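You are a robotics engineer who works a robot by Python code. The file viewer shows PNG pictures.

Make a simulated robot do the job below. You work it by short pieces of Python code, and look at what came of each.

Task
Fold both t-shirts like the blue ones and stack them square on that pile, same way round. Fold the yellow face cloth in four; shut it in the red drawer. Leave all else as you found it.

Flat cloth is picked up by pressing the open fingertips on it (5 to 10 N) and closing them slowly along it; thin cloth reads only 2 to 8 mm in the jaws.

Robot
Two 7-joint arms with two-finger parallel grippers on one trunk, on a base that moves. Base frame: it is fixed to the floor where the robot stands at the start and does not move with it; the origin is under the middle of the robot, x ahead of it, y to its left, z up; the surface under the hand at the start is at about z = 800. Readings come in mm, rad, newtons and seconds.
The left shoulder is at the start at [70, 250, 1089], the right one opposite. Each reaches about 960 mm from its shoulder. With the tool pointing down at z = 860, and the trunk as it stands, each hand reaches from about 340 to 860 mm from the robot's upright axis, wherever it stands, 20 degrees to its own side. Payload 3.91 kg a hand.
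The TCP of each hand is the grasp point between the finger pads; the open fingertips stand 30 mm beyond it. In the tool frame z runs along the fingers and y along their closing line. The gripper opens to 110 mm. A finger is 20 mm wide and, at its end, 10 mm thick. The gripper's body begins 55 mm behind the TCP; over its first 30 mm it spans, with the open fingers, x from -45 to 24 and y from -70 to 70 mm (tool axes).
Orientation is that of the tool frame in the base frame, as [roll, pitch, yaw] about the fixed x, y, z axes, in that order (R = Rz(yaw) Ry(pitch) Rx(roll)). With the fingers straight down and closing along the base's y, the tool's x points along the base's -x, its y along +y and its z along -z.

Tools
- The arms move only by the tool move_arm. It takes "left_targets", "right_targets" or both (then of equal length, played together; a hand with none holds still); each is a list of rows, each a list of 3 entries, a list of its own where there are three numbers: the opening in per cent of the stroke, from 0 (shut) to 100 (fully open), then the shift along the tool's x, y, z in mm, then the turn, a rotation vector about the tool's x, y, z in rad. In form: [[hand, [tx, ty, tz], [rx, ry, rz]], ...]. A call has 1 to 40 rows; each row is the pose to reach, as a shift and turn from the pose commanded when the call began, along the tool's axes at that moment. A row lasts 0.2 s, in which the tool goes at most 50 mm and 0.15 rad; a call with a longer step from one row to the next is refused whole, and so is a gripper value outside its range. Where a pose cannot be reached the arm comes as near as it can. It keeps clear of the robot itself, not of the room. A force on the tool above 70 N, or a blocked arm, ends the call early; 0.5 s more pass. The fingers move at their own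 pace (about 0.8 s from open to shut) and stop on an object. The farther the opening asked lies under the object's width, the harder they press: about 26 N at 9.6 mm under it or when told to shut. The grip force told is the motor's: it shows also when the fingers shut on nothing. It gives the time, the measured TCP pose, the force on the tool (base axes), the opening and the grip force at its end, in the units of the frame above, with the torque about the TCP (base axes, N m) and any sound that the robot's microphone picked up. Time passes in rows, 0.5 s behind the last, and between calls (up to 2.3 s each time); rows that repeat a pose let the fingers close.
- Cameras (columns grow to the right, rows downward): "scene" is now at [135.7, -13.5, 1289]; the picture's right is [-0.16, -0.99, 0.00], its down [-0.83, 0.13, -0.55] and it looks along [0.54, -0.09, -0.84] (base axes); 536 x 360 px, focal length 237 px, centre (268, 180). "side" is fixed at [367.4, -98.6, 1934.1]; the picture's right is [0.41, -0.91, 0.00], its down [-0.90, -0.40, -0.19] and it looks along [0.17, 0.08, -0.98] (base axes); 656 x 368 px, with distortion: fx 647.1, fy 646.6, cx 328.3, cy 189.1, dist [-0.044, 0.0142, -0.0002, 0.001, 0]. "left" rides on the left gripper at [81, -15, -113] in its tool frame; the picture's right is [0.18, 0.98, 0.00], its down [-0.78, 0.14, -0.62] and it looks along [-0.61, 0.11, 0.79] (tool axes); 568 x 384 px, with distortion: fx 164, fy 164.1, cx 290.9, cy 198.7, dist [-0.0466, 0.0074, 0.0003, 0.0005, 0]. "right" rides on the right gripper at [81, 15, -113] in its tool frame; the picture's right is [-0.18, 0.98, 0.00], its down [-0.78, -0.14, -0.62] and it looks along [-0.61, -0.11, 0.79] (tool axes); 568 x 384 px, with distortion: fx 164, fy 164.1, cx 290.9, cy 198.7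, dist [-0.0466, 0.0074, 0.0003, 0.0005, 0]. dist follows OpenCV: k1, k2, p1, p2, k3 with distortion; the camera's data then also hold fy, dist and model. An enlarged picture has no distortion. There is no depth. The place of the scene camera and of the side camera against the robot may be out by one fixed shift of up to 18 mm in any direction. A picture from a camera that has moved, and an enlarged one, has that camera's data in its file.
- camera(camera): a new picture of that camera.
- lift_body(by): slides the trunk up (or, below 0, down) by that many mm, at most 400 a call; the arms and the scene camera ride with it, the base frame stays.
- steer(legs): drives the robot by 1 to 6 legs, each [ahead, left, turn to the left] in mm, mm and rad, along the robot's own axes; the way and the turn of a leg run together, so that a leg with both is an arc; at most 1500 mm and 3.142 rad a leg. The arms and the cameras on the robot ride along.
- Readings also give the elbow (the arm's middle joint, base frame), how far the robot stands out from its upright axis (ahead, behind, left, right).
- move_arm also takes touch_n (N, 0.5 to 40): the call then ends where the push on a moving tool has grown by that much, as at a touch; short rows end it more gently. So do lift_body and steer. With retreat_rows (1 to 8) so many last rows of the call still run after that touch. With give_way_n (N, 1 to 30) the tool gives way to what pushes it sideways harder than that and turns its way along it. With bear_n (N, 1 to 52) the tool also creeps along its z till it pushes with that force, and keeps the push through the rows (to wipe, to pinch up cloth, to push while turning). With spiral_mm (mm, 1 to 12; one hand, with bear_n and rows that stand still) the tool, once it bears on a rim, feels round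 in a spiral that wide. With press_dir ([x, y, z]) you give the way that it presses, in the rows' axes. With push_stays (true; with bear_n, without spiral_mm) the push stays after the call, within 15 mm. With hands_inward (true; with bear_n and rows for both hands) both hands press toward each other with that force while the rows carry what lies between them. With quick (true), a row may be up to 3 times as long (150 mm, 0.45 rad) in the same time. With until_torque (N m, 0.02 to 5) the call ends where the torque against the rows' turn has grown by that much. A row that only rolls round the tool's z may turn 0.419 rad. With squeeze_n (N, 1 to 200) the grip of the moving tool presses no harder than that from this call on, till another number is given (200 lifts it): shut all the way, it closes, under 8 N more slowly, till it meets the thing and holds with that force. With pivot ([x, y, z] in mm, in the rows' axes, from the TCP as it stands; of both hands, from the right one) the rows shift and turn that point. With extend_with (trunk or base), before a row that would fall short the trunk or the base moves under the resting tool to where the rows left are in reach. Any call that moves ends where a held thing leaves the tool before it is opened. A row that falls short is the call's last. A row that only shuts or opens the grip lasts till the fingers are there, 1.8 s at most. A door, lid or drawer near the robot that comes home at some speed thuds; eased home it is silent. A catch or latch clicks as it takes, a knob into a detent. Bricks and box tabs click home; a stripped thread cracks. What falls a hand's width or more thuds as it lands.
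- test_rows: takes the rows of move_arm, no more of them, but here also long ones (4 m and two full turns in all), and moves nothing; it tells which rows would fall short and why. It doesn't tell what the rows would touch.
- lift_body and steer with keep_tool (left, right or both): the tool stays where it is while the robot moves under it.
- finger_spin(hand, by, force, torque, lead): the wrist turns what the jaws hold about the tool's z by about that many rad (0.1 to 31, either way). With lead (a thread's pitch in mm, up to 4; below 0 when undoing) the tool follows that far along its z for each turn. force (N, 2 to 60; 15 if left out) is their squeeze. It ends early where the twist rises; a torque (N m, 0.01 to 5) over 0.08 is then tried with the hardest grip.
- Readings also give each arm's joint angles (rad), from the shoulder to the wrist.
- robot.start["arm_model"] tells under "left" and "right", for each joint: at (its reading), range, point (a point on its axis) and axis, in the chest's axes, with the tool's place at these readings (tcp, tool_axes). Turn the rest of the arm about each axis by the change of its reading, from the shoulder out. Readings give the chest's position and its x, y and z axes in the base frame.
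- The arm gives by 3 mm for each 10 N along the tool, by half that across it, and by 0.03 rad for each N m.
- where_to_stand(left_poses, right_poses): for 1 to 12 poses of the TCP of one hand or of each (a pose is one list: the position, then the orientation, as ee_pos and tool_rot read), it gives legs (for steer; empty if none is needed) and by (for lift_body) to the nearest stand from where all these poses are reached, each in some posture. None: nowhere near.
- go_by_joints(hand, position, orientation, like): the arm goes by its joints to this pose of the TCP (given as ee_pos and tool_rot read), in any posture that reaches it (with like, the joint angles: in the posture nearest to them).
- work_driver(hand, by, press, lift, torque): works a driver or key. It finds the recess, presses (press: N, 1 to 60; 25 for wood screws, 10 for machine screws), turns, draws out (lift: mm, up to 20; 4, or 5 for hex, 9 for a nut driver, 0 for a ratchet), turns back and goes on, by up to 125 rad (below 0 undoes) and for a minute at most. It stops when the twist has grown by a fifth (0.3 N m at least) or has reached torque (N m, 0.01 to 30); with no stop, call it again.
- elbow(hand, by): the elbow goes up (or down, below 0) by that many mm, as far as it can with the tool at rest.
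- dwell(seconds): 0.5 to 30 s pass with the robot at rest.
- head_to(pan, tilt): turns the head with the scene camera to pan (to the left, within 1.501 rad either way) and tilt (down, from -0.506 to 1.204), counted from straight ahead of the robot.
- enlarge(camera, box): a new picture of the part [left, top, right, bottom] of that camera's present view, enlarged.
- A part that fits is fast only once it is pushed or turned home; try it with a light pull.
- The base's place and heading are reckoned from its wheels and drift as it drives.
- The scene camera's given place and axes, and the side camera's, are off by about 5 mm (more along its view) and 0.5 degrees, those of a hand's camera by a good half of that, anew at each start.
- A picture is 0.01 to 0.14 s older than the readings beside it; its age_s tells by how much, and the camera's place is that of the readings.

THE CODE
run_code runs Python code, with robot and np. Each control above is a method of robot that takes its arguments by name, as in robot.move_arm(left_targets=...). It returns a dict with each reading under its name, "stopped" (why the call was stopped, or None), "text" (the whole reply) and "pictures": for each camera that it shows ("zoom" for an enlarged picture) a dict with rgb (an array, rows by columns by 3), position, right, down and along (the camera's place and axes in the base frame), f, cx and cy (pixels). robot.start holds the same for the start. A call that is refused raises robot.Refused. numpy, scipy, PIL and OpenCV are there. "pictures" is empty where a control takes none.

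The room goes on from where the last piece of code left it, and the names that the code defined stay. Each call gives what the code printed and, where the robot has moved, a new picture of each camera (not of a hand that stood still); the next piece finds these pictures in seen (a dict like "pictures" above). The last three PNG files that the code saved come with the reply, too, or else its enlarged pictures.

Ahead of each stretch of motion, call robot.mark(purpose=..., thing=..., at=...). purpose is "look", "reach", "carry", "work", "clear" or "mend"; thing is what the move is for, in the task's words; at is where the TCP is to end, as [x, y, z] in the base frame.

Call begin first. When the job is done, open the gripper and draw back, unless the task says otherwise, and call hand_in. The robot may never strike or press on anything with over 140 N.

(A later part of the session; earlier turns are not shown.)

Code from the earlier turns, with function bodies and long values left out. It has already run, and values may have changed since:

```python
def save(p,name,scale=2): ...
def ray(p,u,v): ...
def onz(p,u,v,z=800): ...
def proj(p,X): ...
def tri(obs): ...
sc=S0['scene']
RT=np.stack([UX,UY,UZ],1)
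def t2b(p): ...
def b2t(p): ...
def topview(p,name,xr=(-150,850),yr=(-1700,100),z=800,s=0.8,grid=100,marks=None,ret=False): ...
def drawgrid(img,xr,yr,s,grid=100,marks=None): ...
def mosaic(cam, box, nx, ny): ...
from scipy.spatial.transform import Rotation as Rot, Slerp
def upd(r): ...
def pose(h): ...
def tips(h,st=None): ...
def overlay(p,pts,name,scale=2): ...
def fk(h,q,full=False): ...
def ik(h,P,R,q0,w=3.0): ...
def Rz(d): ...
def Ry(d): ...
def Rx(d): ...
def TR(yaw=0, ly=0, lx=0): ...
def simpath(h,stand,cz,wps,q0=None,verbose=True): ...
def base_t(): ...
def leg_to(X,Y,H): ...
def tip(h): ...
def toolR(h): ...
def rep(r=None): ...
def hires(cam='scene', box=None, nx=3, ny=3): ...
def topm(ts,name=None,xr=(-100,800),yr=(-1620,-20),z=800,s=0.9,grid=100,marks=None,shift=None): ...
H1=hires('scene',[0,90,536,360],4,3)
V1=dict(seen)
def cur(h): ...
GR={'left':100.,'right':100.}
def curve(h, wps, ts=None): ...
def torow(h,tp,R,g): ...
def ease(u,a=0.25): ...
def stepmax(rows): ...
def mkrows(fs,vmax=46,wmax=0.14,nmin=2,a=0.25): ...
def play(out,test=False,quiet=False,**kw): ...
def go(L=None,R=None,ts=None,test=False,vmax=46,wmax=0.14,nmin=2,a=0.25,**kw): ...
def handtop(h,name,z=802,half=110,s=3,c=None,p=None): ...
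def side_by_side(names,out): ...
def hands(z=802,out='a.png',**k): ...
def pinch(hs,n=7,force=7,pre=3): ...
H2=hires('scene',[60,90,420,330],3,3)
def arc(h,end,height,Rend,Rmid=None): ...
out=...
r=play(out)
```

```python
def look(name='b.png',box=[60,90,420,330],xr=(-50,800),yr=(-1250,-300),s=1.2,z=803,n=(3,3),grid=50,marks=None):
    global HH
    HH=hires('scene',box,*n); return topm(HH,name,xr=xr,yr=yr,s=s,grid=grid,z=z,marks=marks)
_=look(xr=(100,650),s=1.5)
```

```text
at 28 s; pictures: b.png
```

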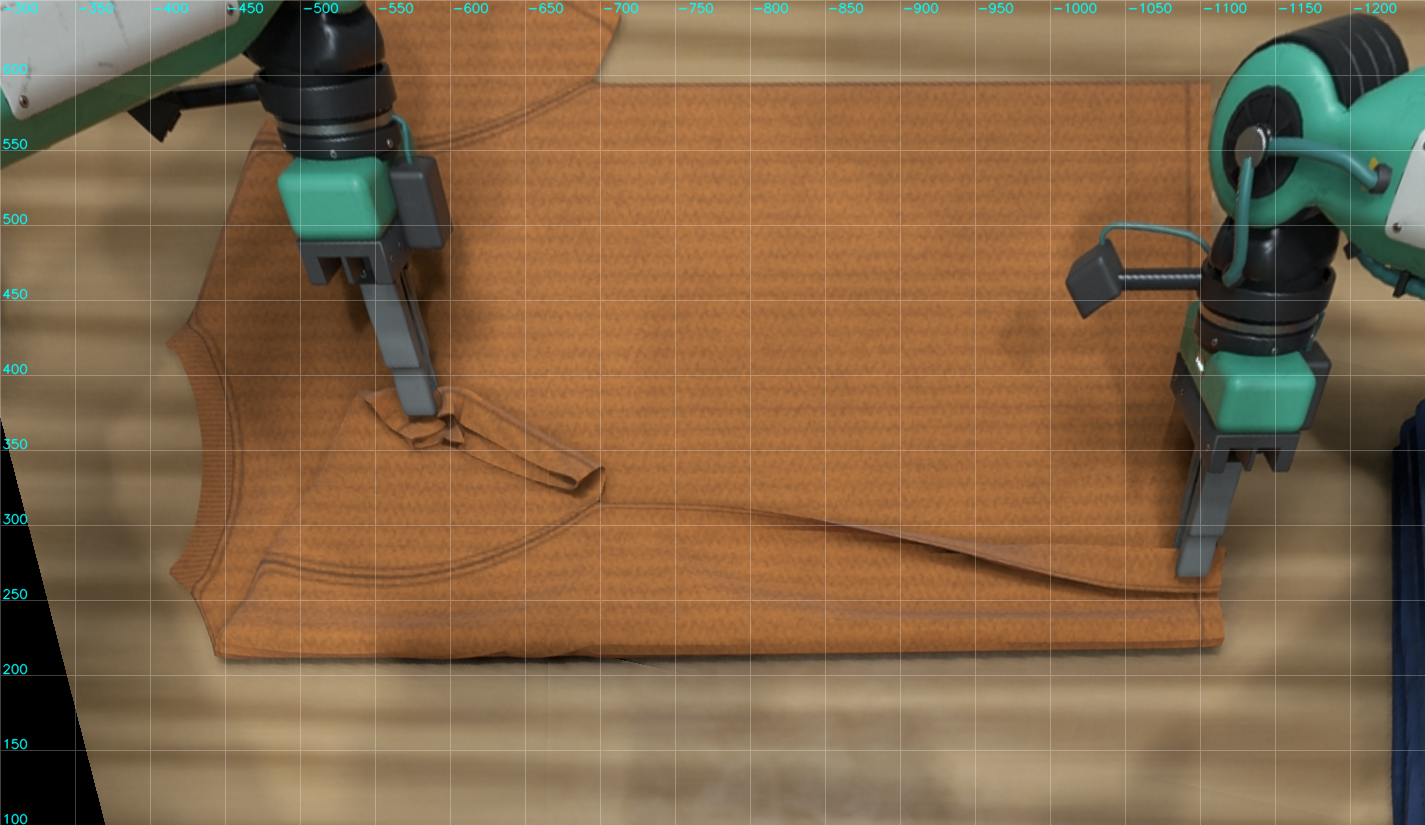

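```python
robot.mark(purpose="clear", thing="orange t-shirt", at=t2b([470,-589,900]).tolist())
def wp(h,d,R=None,g=None):
    c=cur(h); return (c[0]+np.array(d,float),c[1] if R is None else R,GR[h] if g is None else g)
L=[wp('left',[0,0,3],g=16),wp('left',[45,0,5],g=18),wp('left',[75,0,55],TR(-90,18),g=30)]
R_=[wp('right',[0,0,3],g=16),wp('right',[45,0,5],g=18),wp('right',[85,0,55],TR(-90,18),g=30)]
go(L=L,R=R_,ts=[0.3,0.68,1],nmin=11,a=0.1,test=True)
r=go(L=L,R=R_,ts=[0.3,0.68,1],nmin=11,a=0.1)
_=look(xr=(100,780),s=1.4)
```

```text
every row is in reach
["left joints allow a turn about the tool's z of: [1.92, -4.014]", "right joints allow a turn about the tool's z of: [3.665, -2.094]"]
left tip [ 461.1 -589.5  870.3] z [-0.31 -0.   -0.95] w 33.4 gf 0.0 F [-0.1  0.2  0.3] q [ 1.34  0.53 -1.74  1.05  1.7  -1.5  -1.05] el [ 219. -420. 1207.]
right tip [  355.3 -1096.    872. ] z [-0.31  0.   -0.95] w 33.6 gf 0.0 F [-0.1 -0.4 -0.2] q [ 1.25  0.7  -1.63  1.5  -1.58  1.51 -0.78] el [  163. -1344.  1189.]
base [-2.041e+02 -8.518e+02 -7.000e-01] chest z 1289.5 t 35.7
at 36 s; pictures: scene, right, left, side, b.png
```

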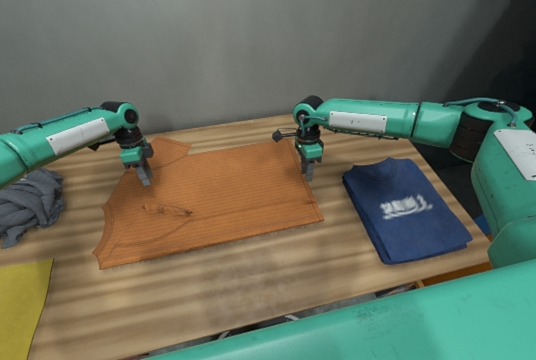

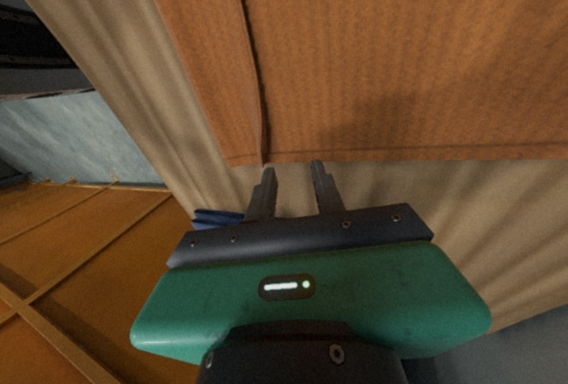

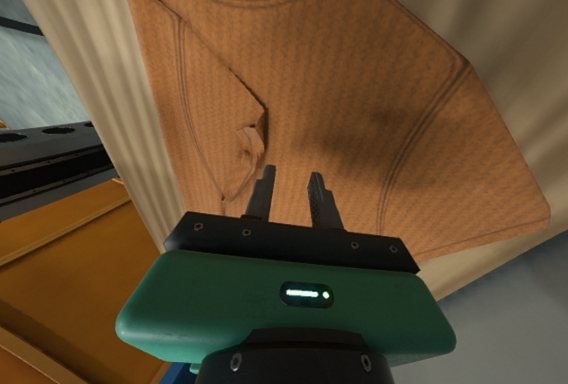

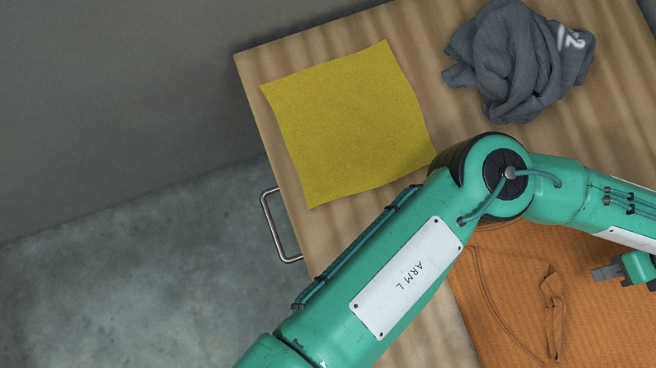

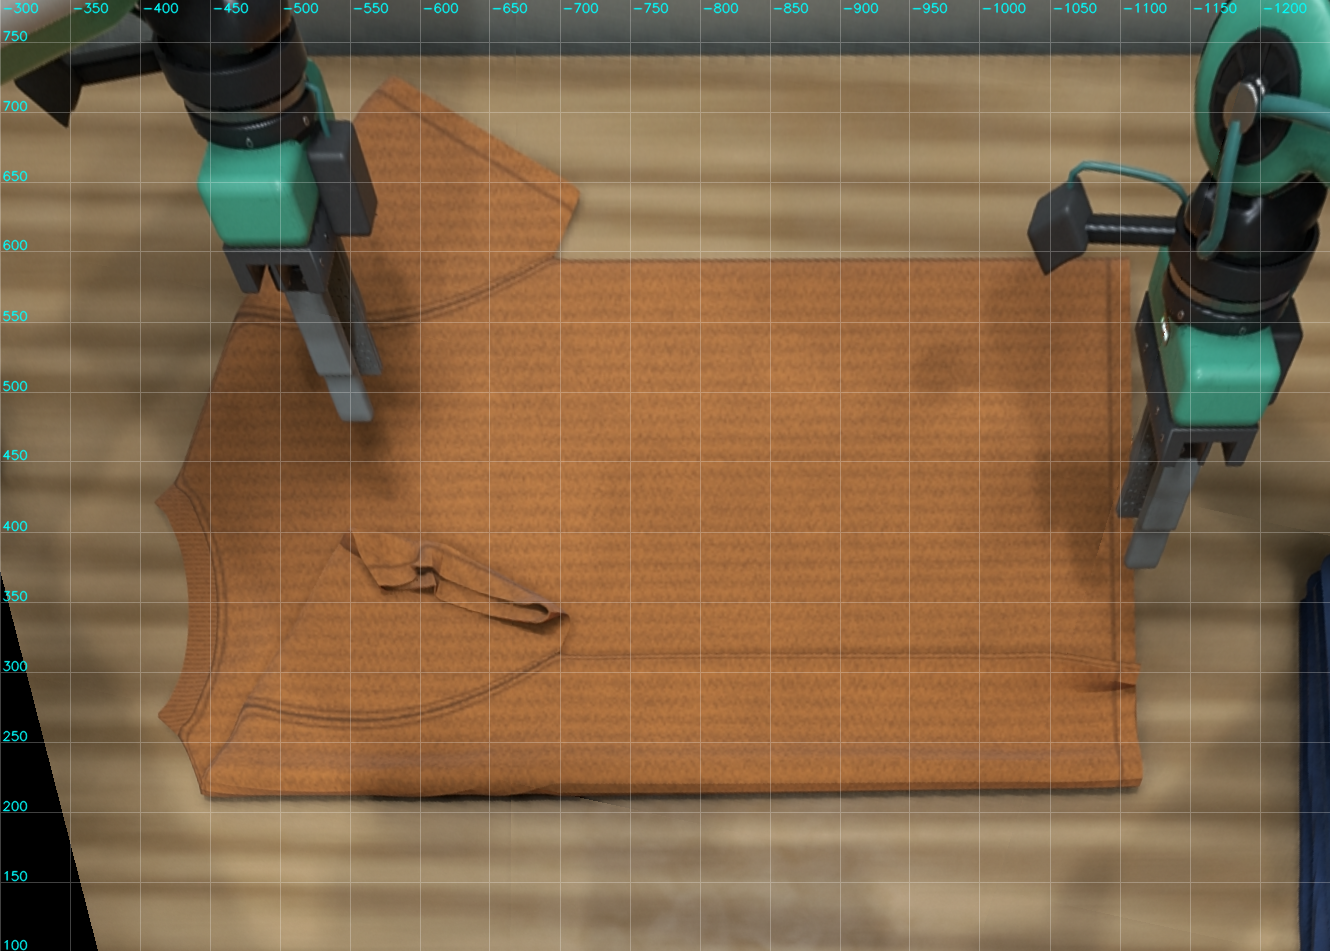

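```python
za=robot.enlarge(camera='left',box=[200,90,320,230])['pictures']['zoom']
zb=robot.enlarge(camera='scene',box=[125,180,215,240])['pictures']['zoom']
zc=robot.enlarge(camera='side',box=[470,250,656,368])['pictures']['zoom']
save(za,'a.png',2);save(zb,'b.png',2);save(zc,'c.png',1.6)
```

```text
at 36 s; pictures: a.png, b.png, c.png
```

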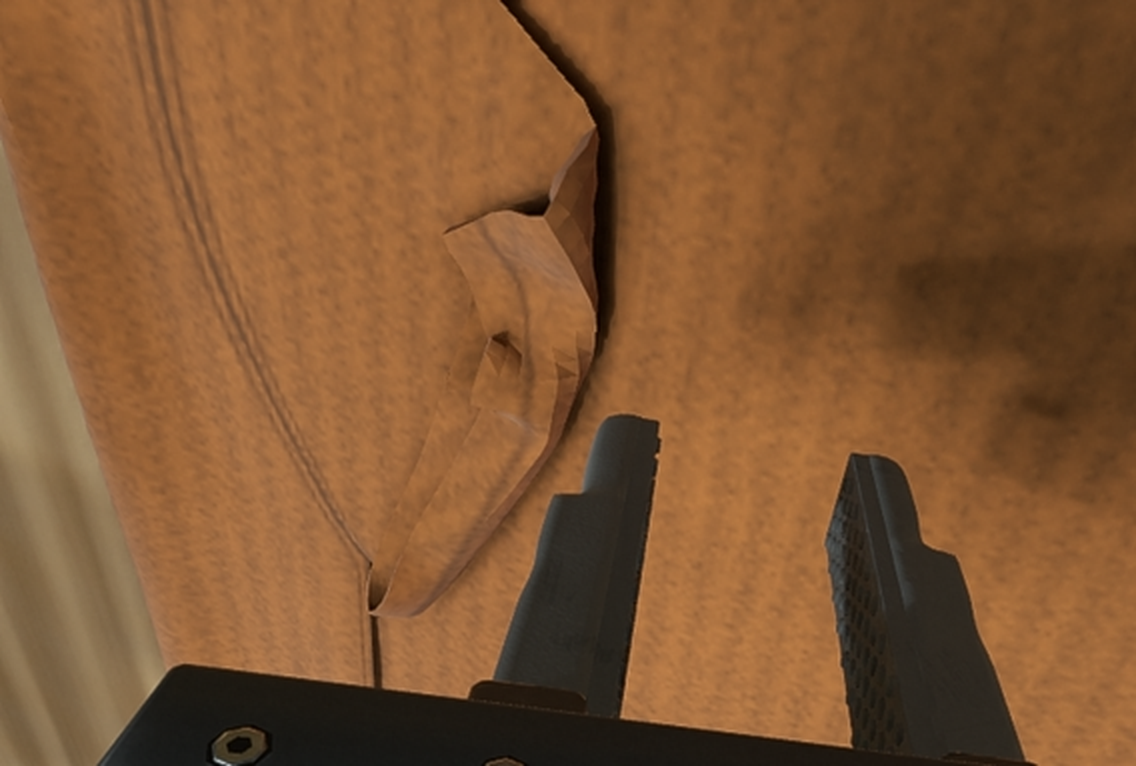

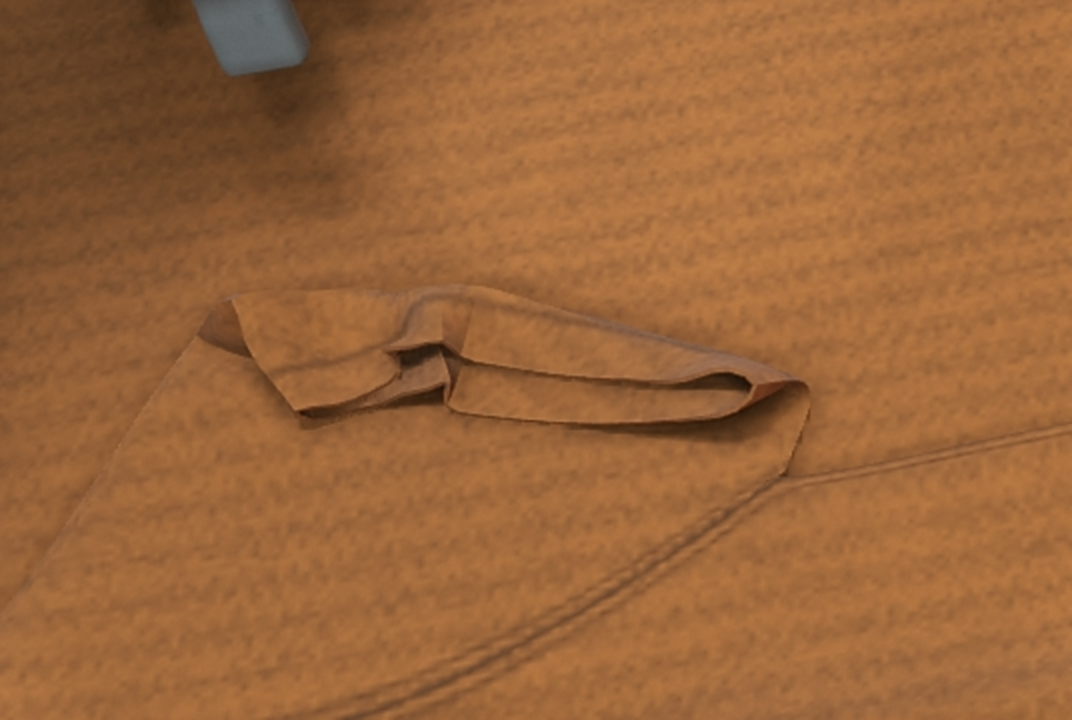

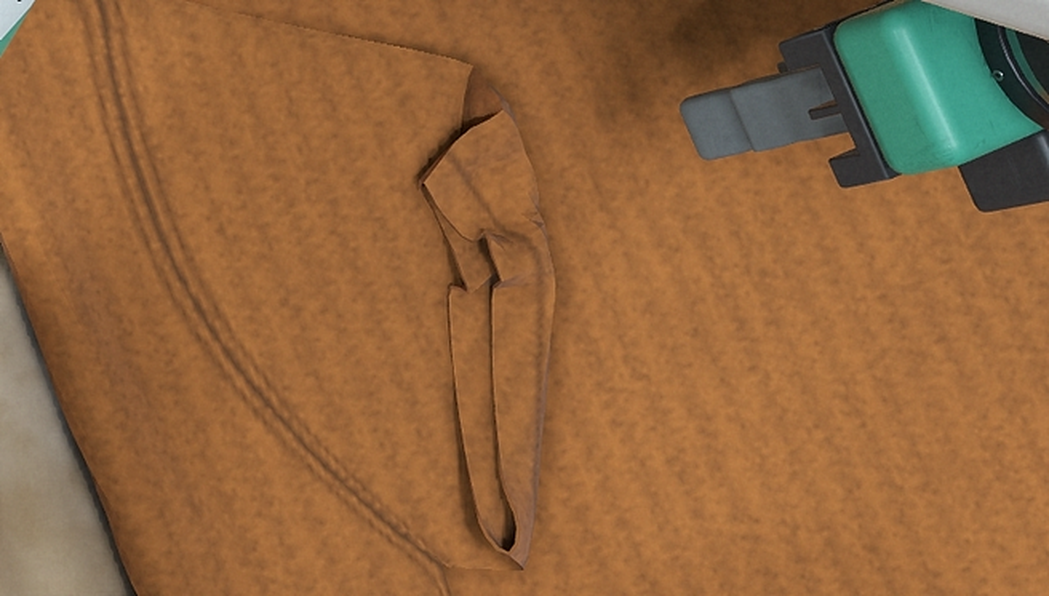

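```python
robot.mark(purpose="mend", thing="orange t-shirt, turned-back cuff", at=t2b([440,-592,840]).tolist())
L=[([360,-592,850],TR(-90),5),([340,-592,809],TR(-90),0),([385,-592,809],TR(-90),0),([432,-592,811],TR(-90),0),([470,-588,865],TR(-90),10)]
r=go(L=L,ts=[0.22,0.4,0.6,0.8,1],nmin=18,a=0.08)
zc=robot.enlarge(camera='side',box=[470,250,656,368])
_=look(xr=(100,780),s=1.4)
```

```text
["left joints allow a turn about the tool's z of: [2.094, -3.84]"]
left tip [ 469.4 -587.4  865. ] z [-0.  0. -1.] w 10.9 gf 0.0 F [-0.2 -0.1  0.5] q [ 1.35  0.67 -1.75  1.34  1.47 -1.23 -0.85] el [ 192. -373. 1215.]
right tip [  354.8 -1095.9   871.2] z [-0.31  0.   -0.95] w 33.6 gf 0.1 F [-0.2 -0.2 -0.4] q [ 1.25  0.7  -1.63  1.5  -1.58  1.51 -0.78] el [  163. -1344.  1188.]
base [-2.041e+02 -8.518e+02 -7.000e-01] chest z 1288.6 t 39.8
at 40 s; pictures: scene, left, side, b.png
```

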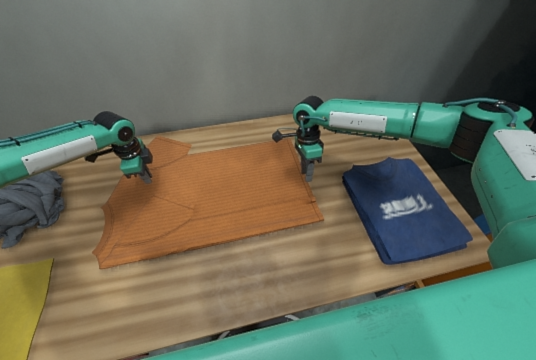

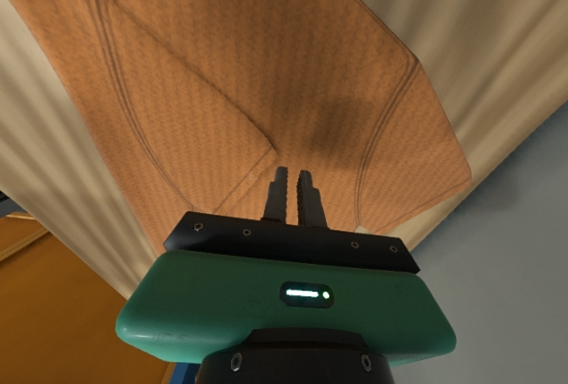

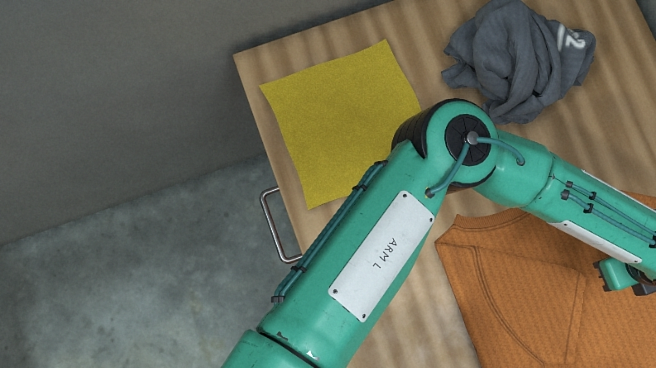

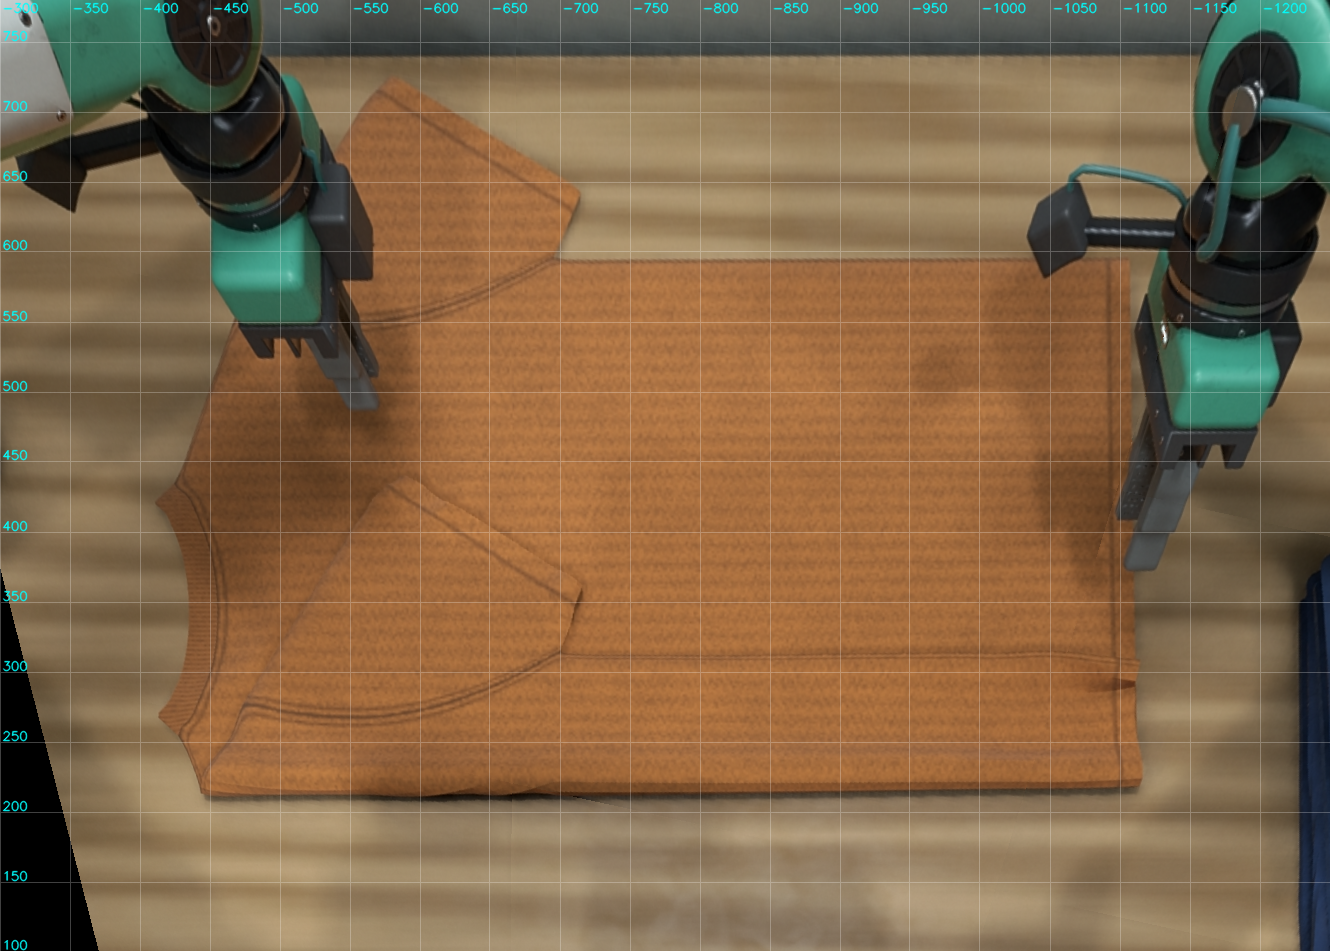

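```python
def ont(p,u,v,axis,val):
    o,d=ray(p,u,v); o=b2t(o); d=d@RT; return o+d*(val-o[axis])/d[axis]
for Y in (5,12,20): print('corner',Y,ont(sc,716/2.5,30/2.5,1,Y).round(), ont(V1['left'],505,365,1,Y).round(), ont(V1['left'],440,280,1,Y).round())
print('table corner',b2t(onz(sc,712/2.5,62/2.5)).round())
za=robot.enlarge(camera='side',box=[596,0,656,60])['pictures']['zoom']; save(za,'a.png',1.5)
zb=robot.enlarge(camera='scene',box=[330,70,450,150])['pictures']['zoom']; save(zb,'b.png',2)
zc=robot.enlarge(camera='left',box=[400,60,568,300])['pictures']['zoom']; save(zc,'c.png',2)
# gripper width from the earlier sharp view
Hs=robot.start
for p in H1[:4]: pass
```

```text
corner 5 [742.   5. 841.] [ 744.    5. 1150.] [758.   5. 894.]
corner 12 [753.  12. 836.] [ 749.   12. 1149.] [763.  12. 891.]
corner 20 [765.  20. 830.] [ 755.   20. 1149.] [769.  20. 888.]
table corner [724.  -2. 800.]
at 40 s; pictures: a.png, b.png, c.png
```

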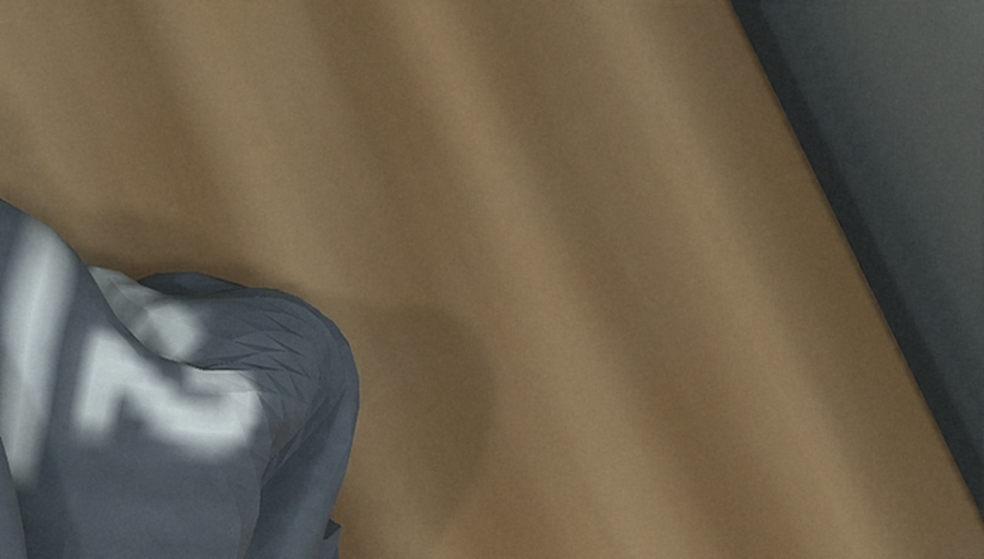

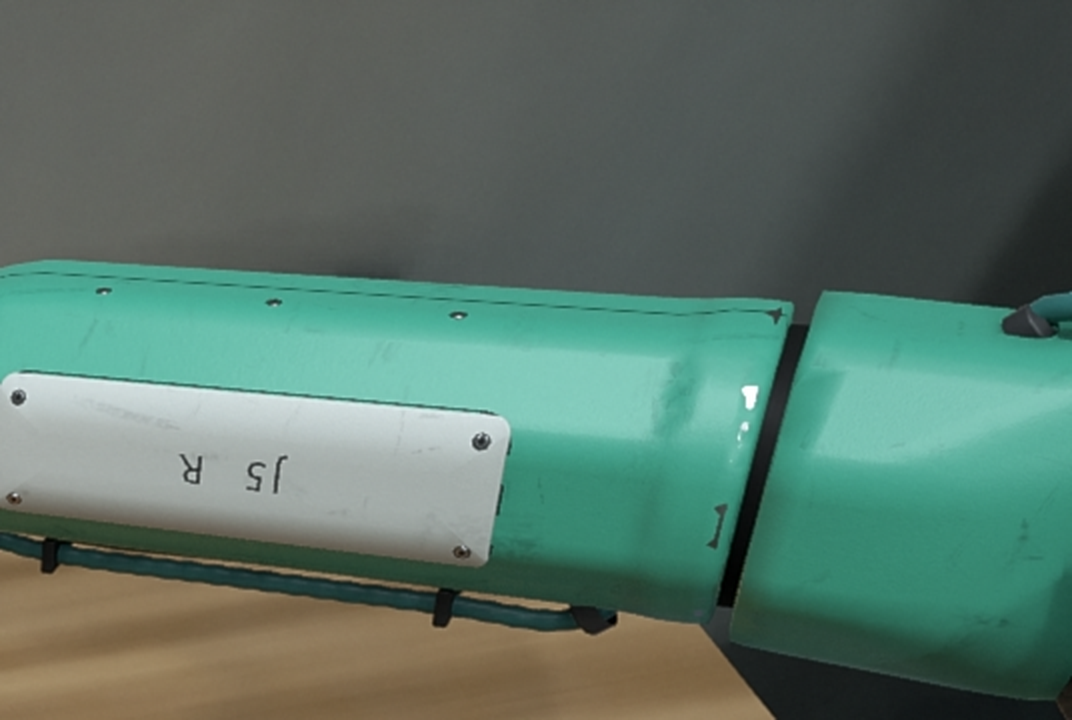

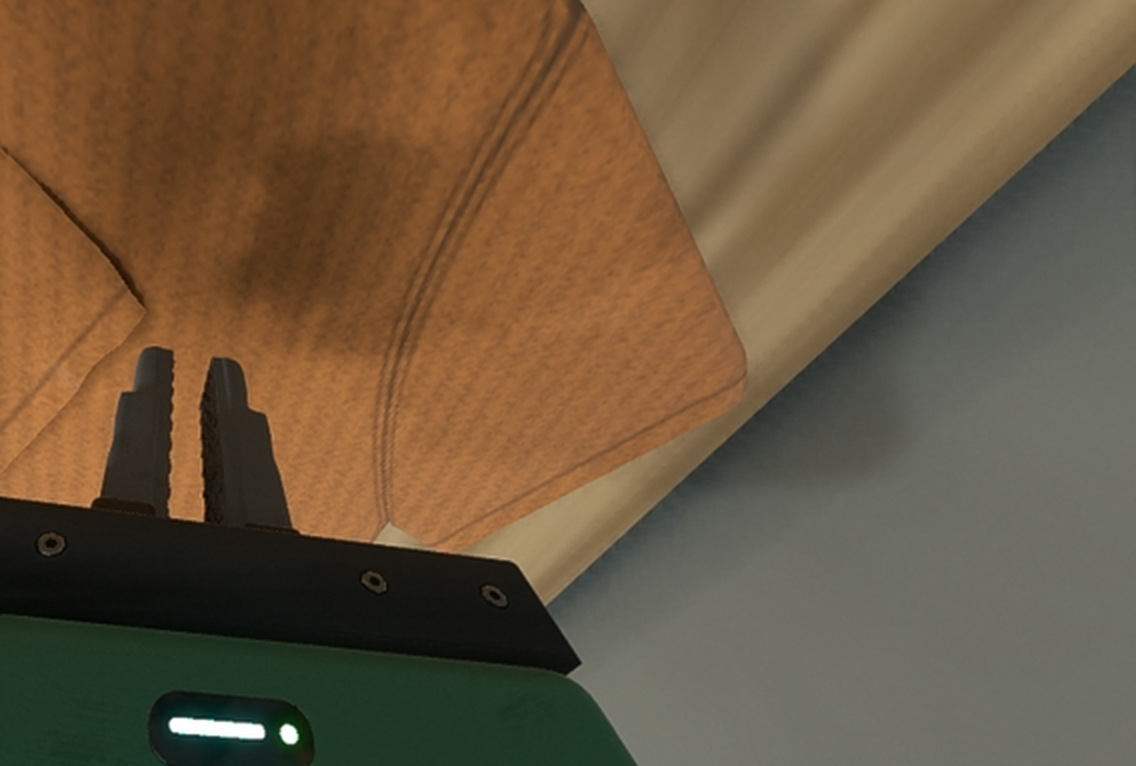

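```python
def toolpt(h,p,u,v,x):
    P,R=pose(h); o,d=ray(p,u,v); o=R.T@(o-P); d=R.T@d; return o+d*(x-o[0])/d[0]
print([toolpt('left',seen['left'],u,v,24).round() for u,v in[(116,325),(457,345),(163,250),(419,272)]])
robot.mark(purpose="reach", thing="orange t-shirt, far sleeve and hem corner", at=t2b([675,-612,850]).tolist())
upd(robot.steer(legs=[leg_to(-90,-850,0)]))
print(base_t())
Lw=[([672,-610,825],TR(-90),32)]; Rw=[([578,-1094,825],TR(-90),30)]
go(L=Lw,R=Rw,test=True)
go(L=[([672,-610,802],TR(-90),32),([480,-610,920],TR(-90,-15),0),([300,-610,820],TR(-90,-35),0)],R=[([578,-1094,802],TR(-90),30),([480,-1094,860],TR(-90,-15),0),([420,-1094,820],TR(-90,-35),0)],test=True)
```

```text
[array([  24.,  -51., -101.]), array([  24.,   49., -102.]), array([ 24., -52., -78.]), array([ 24.,  51., -77.])]
[-8.75106575e+01 -8.48876048e+02  6.08061002e-03]
every row is in reach
right hand would fall short: row 22 (row 22: joint 5 at its end (1 is at the shoulder); short by 3.0 mm and 0.017 rad; another posture of the arm reaches the last pose; with extend_with the robot looks for a place from which the rows are in reach)
at 41 s; pictures: scene, right, left, side
```

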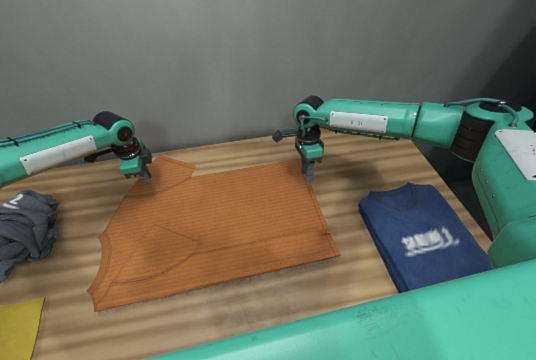

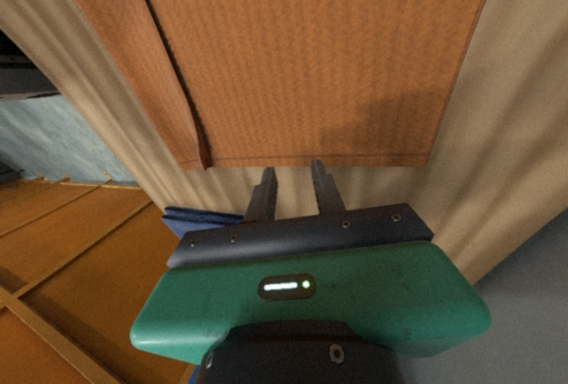

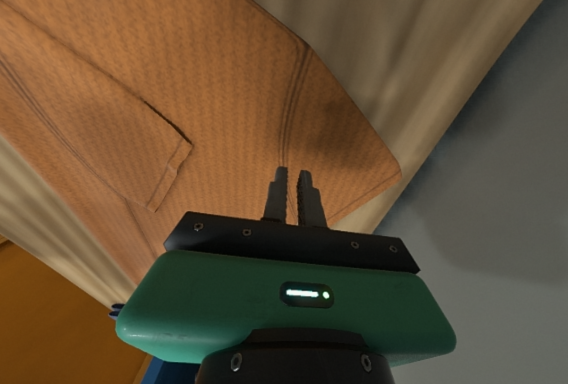

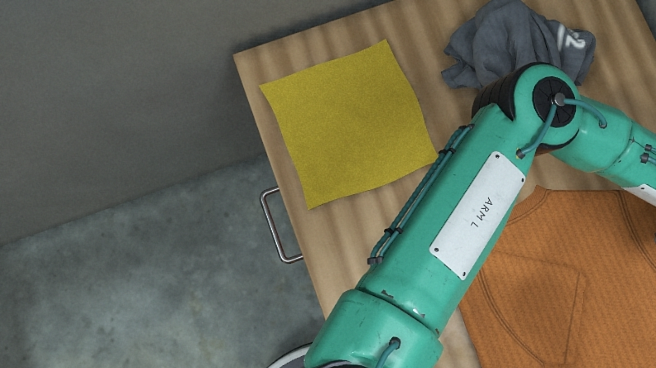

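```python
pl=robot.enlarge(camera='left',box=[100,0,460,243])['pictures']['zoom']; pr=robot.enlarge(camera='right',box=[120,0,480,243])['pictures']['zoom']
handtop('left','/tmp/w/l.png',c=[620,-560],half=170,s=2,p=pl); handtop('right','/tmp/w/r.png',c=[460,-1040],half=170,s=2,p=pr)
side_by_side(['/tmp/w/l.png','/tmp/w/r.png'],'a.png')
_=look(xr=(100,780),s=1.4,box=[60,120,420,340])
```

```text
at 41 s; pictures: r.png, a.png, b.png
```

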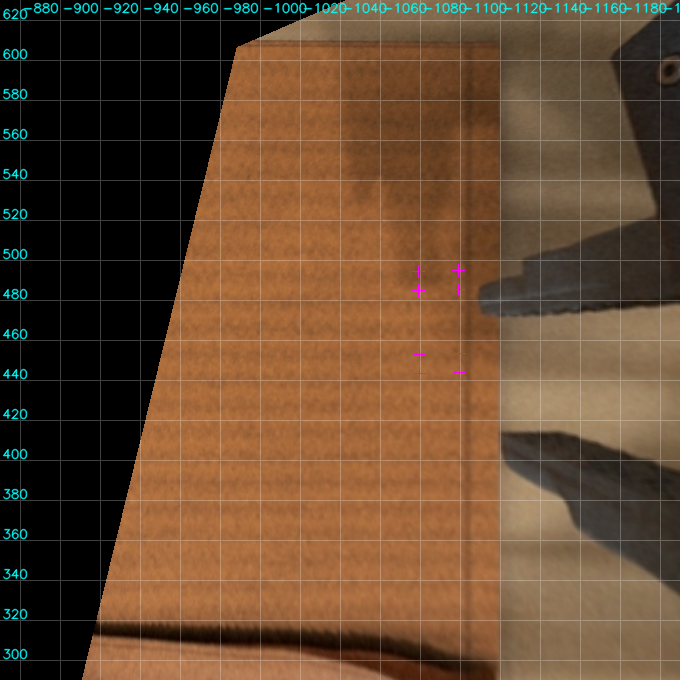

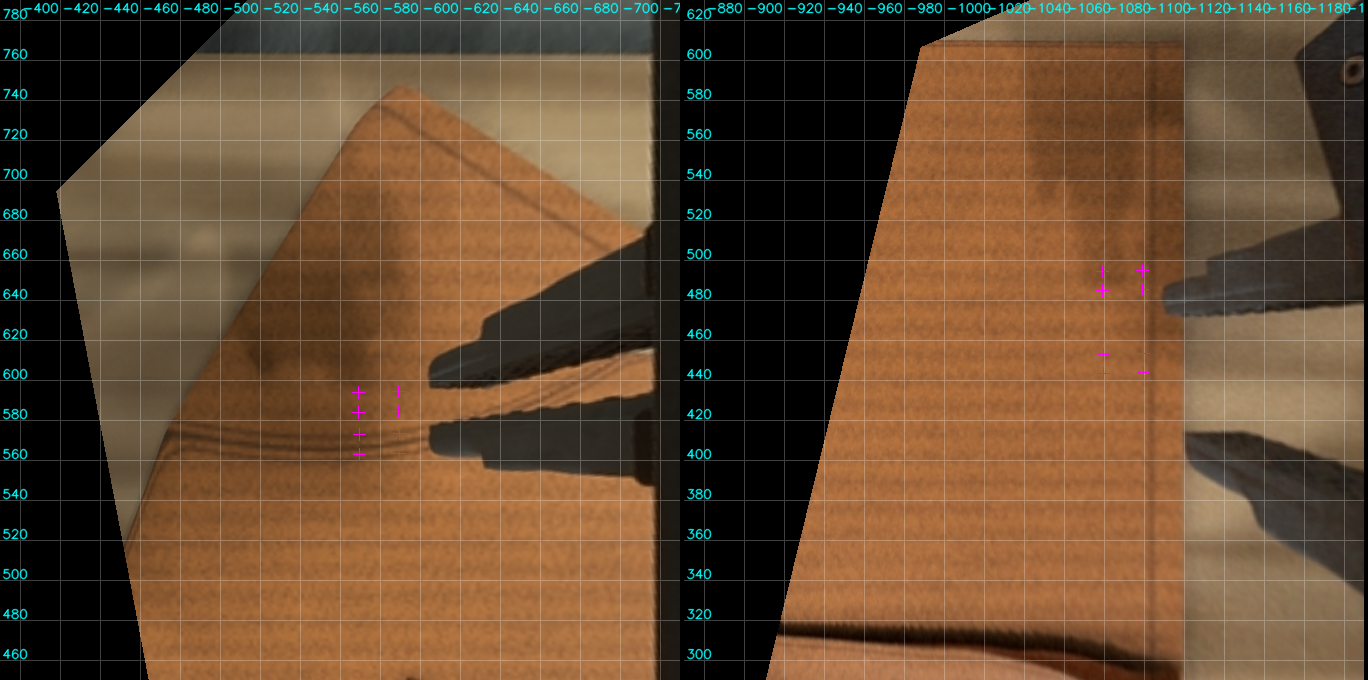

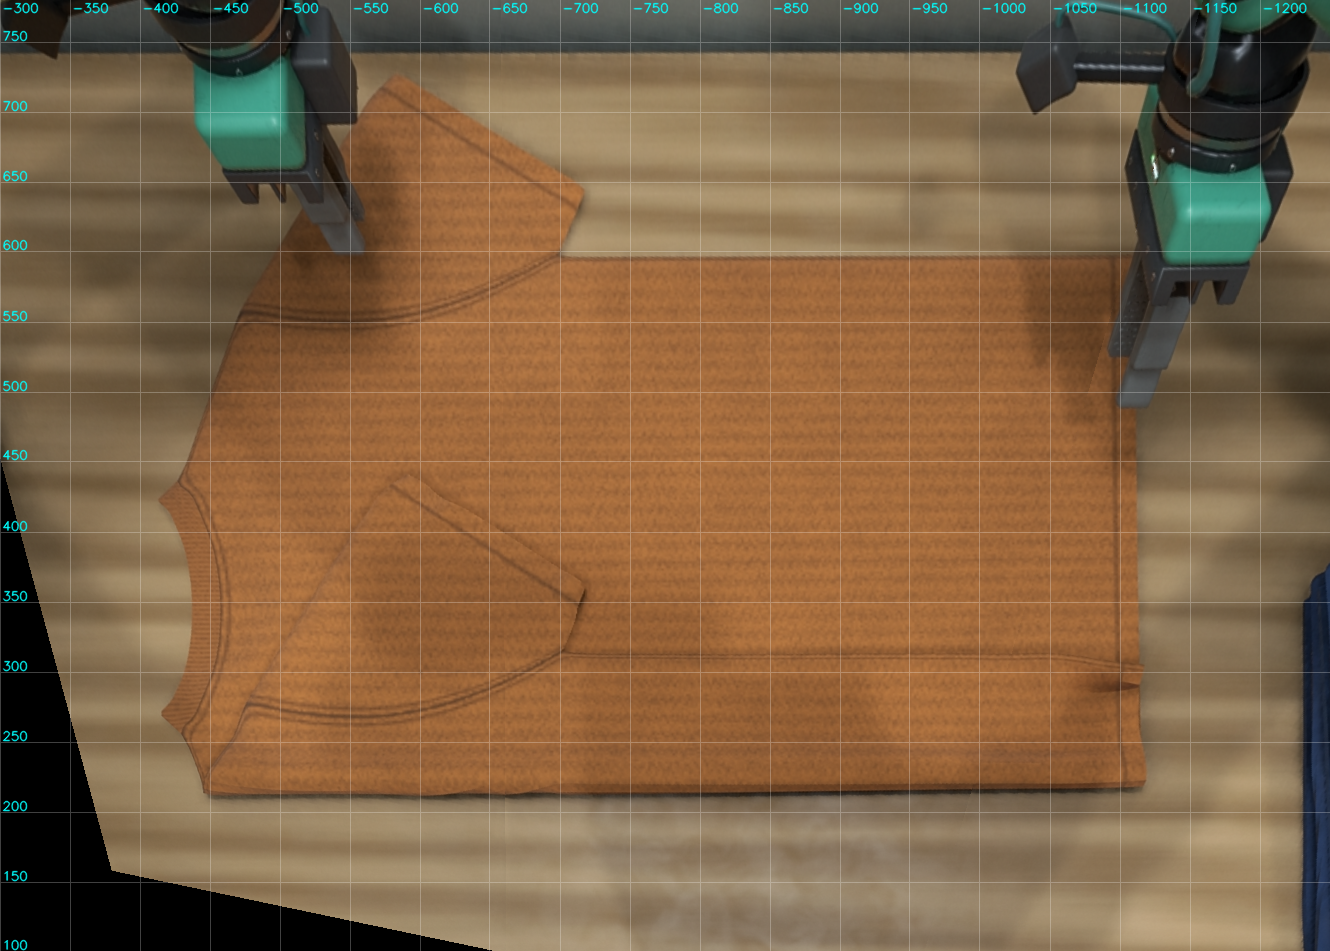

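```python
Lw=[([685,-594,835],TR(-90),30),([700,-597,807],TR(-90),30)]; Rw=[([570,-1097,835],TR(-90),30),([585,-1098,807],TR(-90),30)]
t=robot.test_rows(**{h+'_targets':v for h,v in mkrows({'left':curve('left',Lw,[0.7,1]),'right':curve('right',Rw,[0.7,1])}).items()})['text']; print(t)
if 'every row' in t:
    go(L=Lw,R=Rw,ts=[0.7,1],nmin=6,quiet=True)
    r=pinch(['left','right'],n=6)
    _=look(xr=(100,780),s=1.4,box=[60,120,420,340])
```

```text
every row is in reach
["left joints allow a turn about the tool's z of: [1.571, -4.363]", "right joints allow a turn about the tool's z of: [4.014, -2.094]"]
left tip [ 705.  -597.5  806. ] z [ 0. -0. -1.] w 3.4 gf 26.0 F [0.3 0.  7.1] q [ 1.23  0.18 -1.62  0.37  1.55 -1.22 -1.37] el [ 356. -546. 1156.]
right tip [  587.4 -1097.3   802.2] z [ 0.  0. -1.] w 2.9 gf 23.7 F [-0.9  0.1  6.8] q [ 1.19  0.57 -1.62  1.2  -1.79  1.21 -0.9 ] el [  301. -1297.  1158.]
base [ -87.4 -848.8    0. ] chest z 1288.9 t 47.6
at 48 s; pictures: scene, right, left, side, b.png
```

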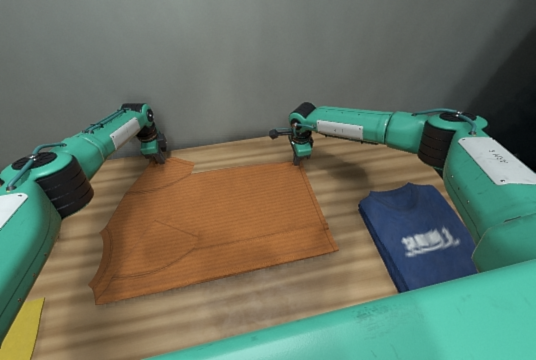

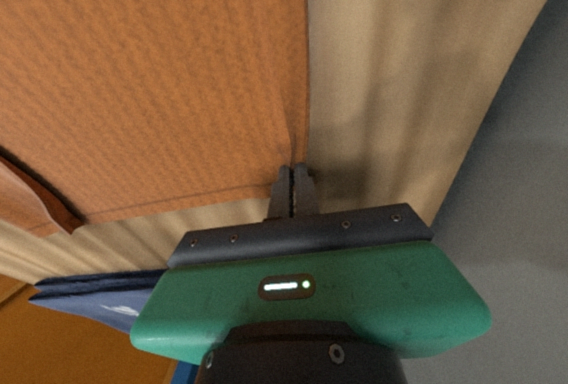

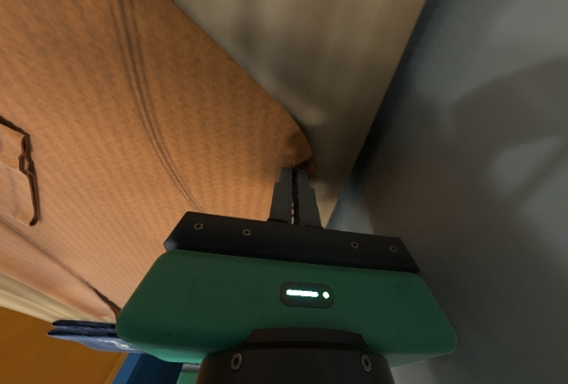

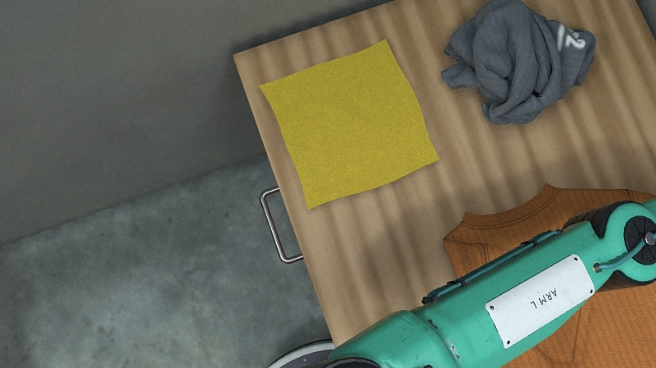

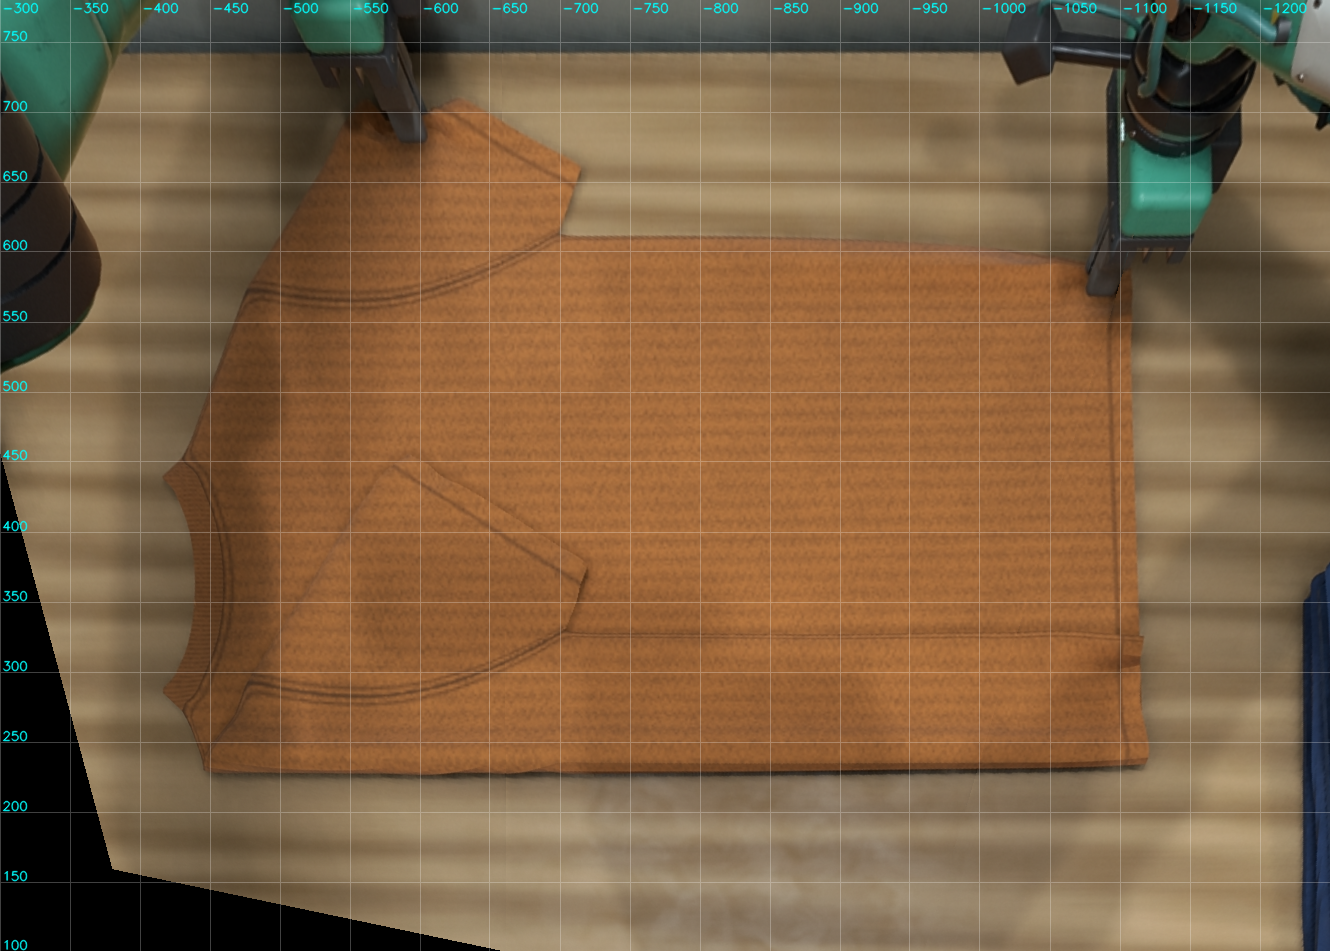

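```python
robot.mark(purpose="work", thing="orange t-shirt, fold far side in", at=t2b([312,-595,846]).tolist())
out=mkrows({'left':arc('left',[329,-595,823],125,TR(-90,-35)),'right':arc('right',[460,-1098,820],40,TR(-90,-33))},nmin=16)
t=robot.test_rows(**{h+'_targets':v for h,v in out.items()})['text']; print(t)
if 'every row' in t:
    r=play(out); _=look(xr=(150,700),s=1.4,box=[60,120,420,340])
```

```text
every row is in reach
["left joints allow a turn about the tool's z of: [3.491, -4.712]", "right joints allow a turn about the tool's z of: [3.665, -3.491]"]
left tip [ 326.4 -596.1  821.9] z [ 0.57  0.01 -0.82] w 3.1 gf 25.6 F [ 0.2 -0.8  0.4] q [ 0.96  1.04 -1.93  2.28  0.04 -1.22  0.17] el [ 159. -263. 1158.]
right tip [  460.9 -1097.7   817.1] z [ 0.54  0.   -0.84] w 2.5 gf 22.9 F [0.4 0.7 0.4] q [ 0.99  0.93 -1.69  1.97 -2.76  1.05 -0.12] el [  193. -1406.  1147.]
base [ -87.4 -848.8    0. ] chest z 1288.6 t 51.7
at 52 s; pictures: scene, right, left, side, b.png
```

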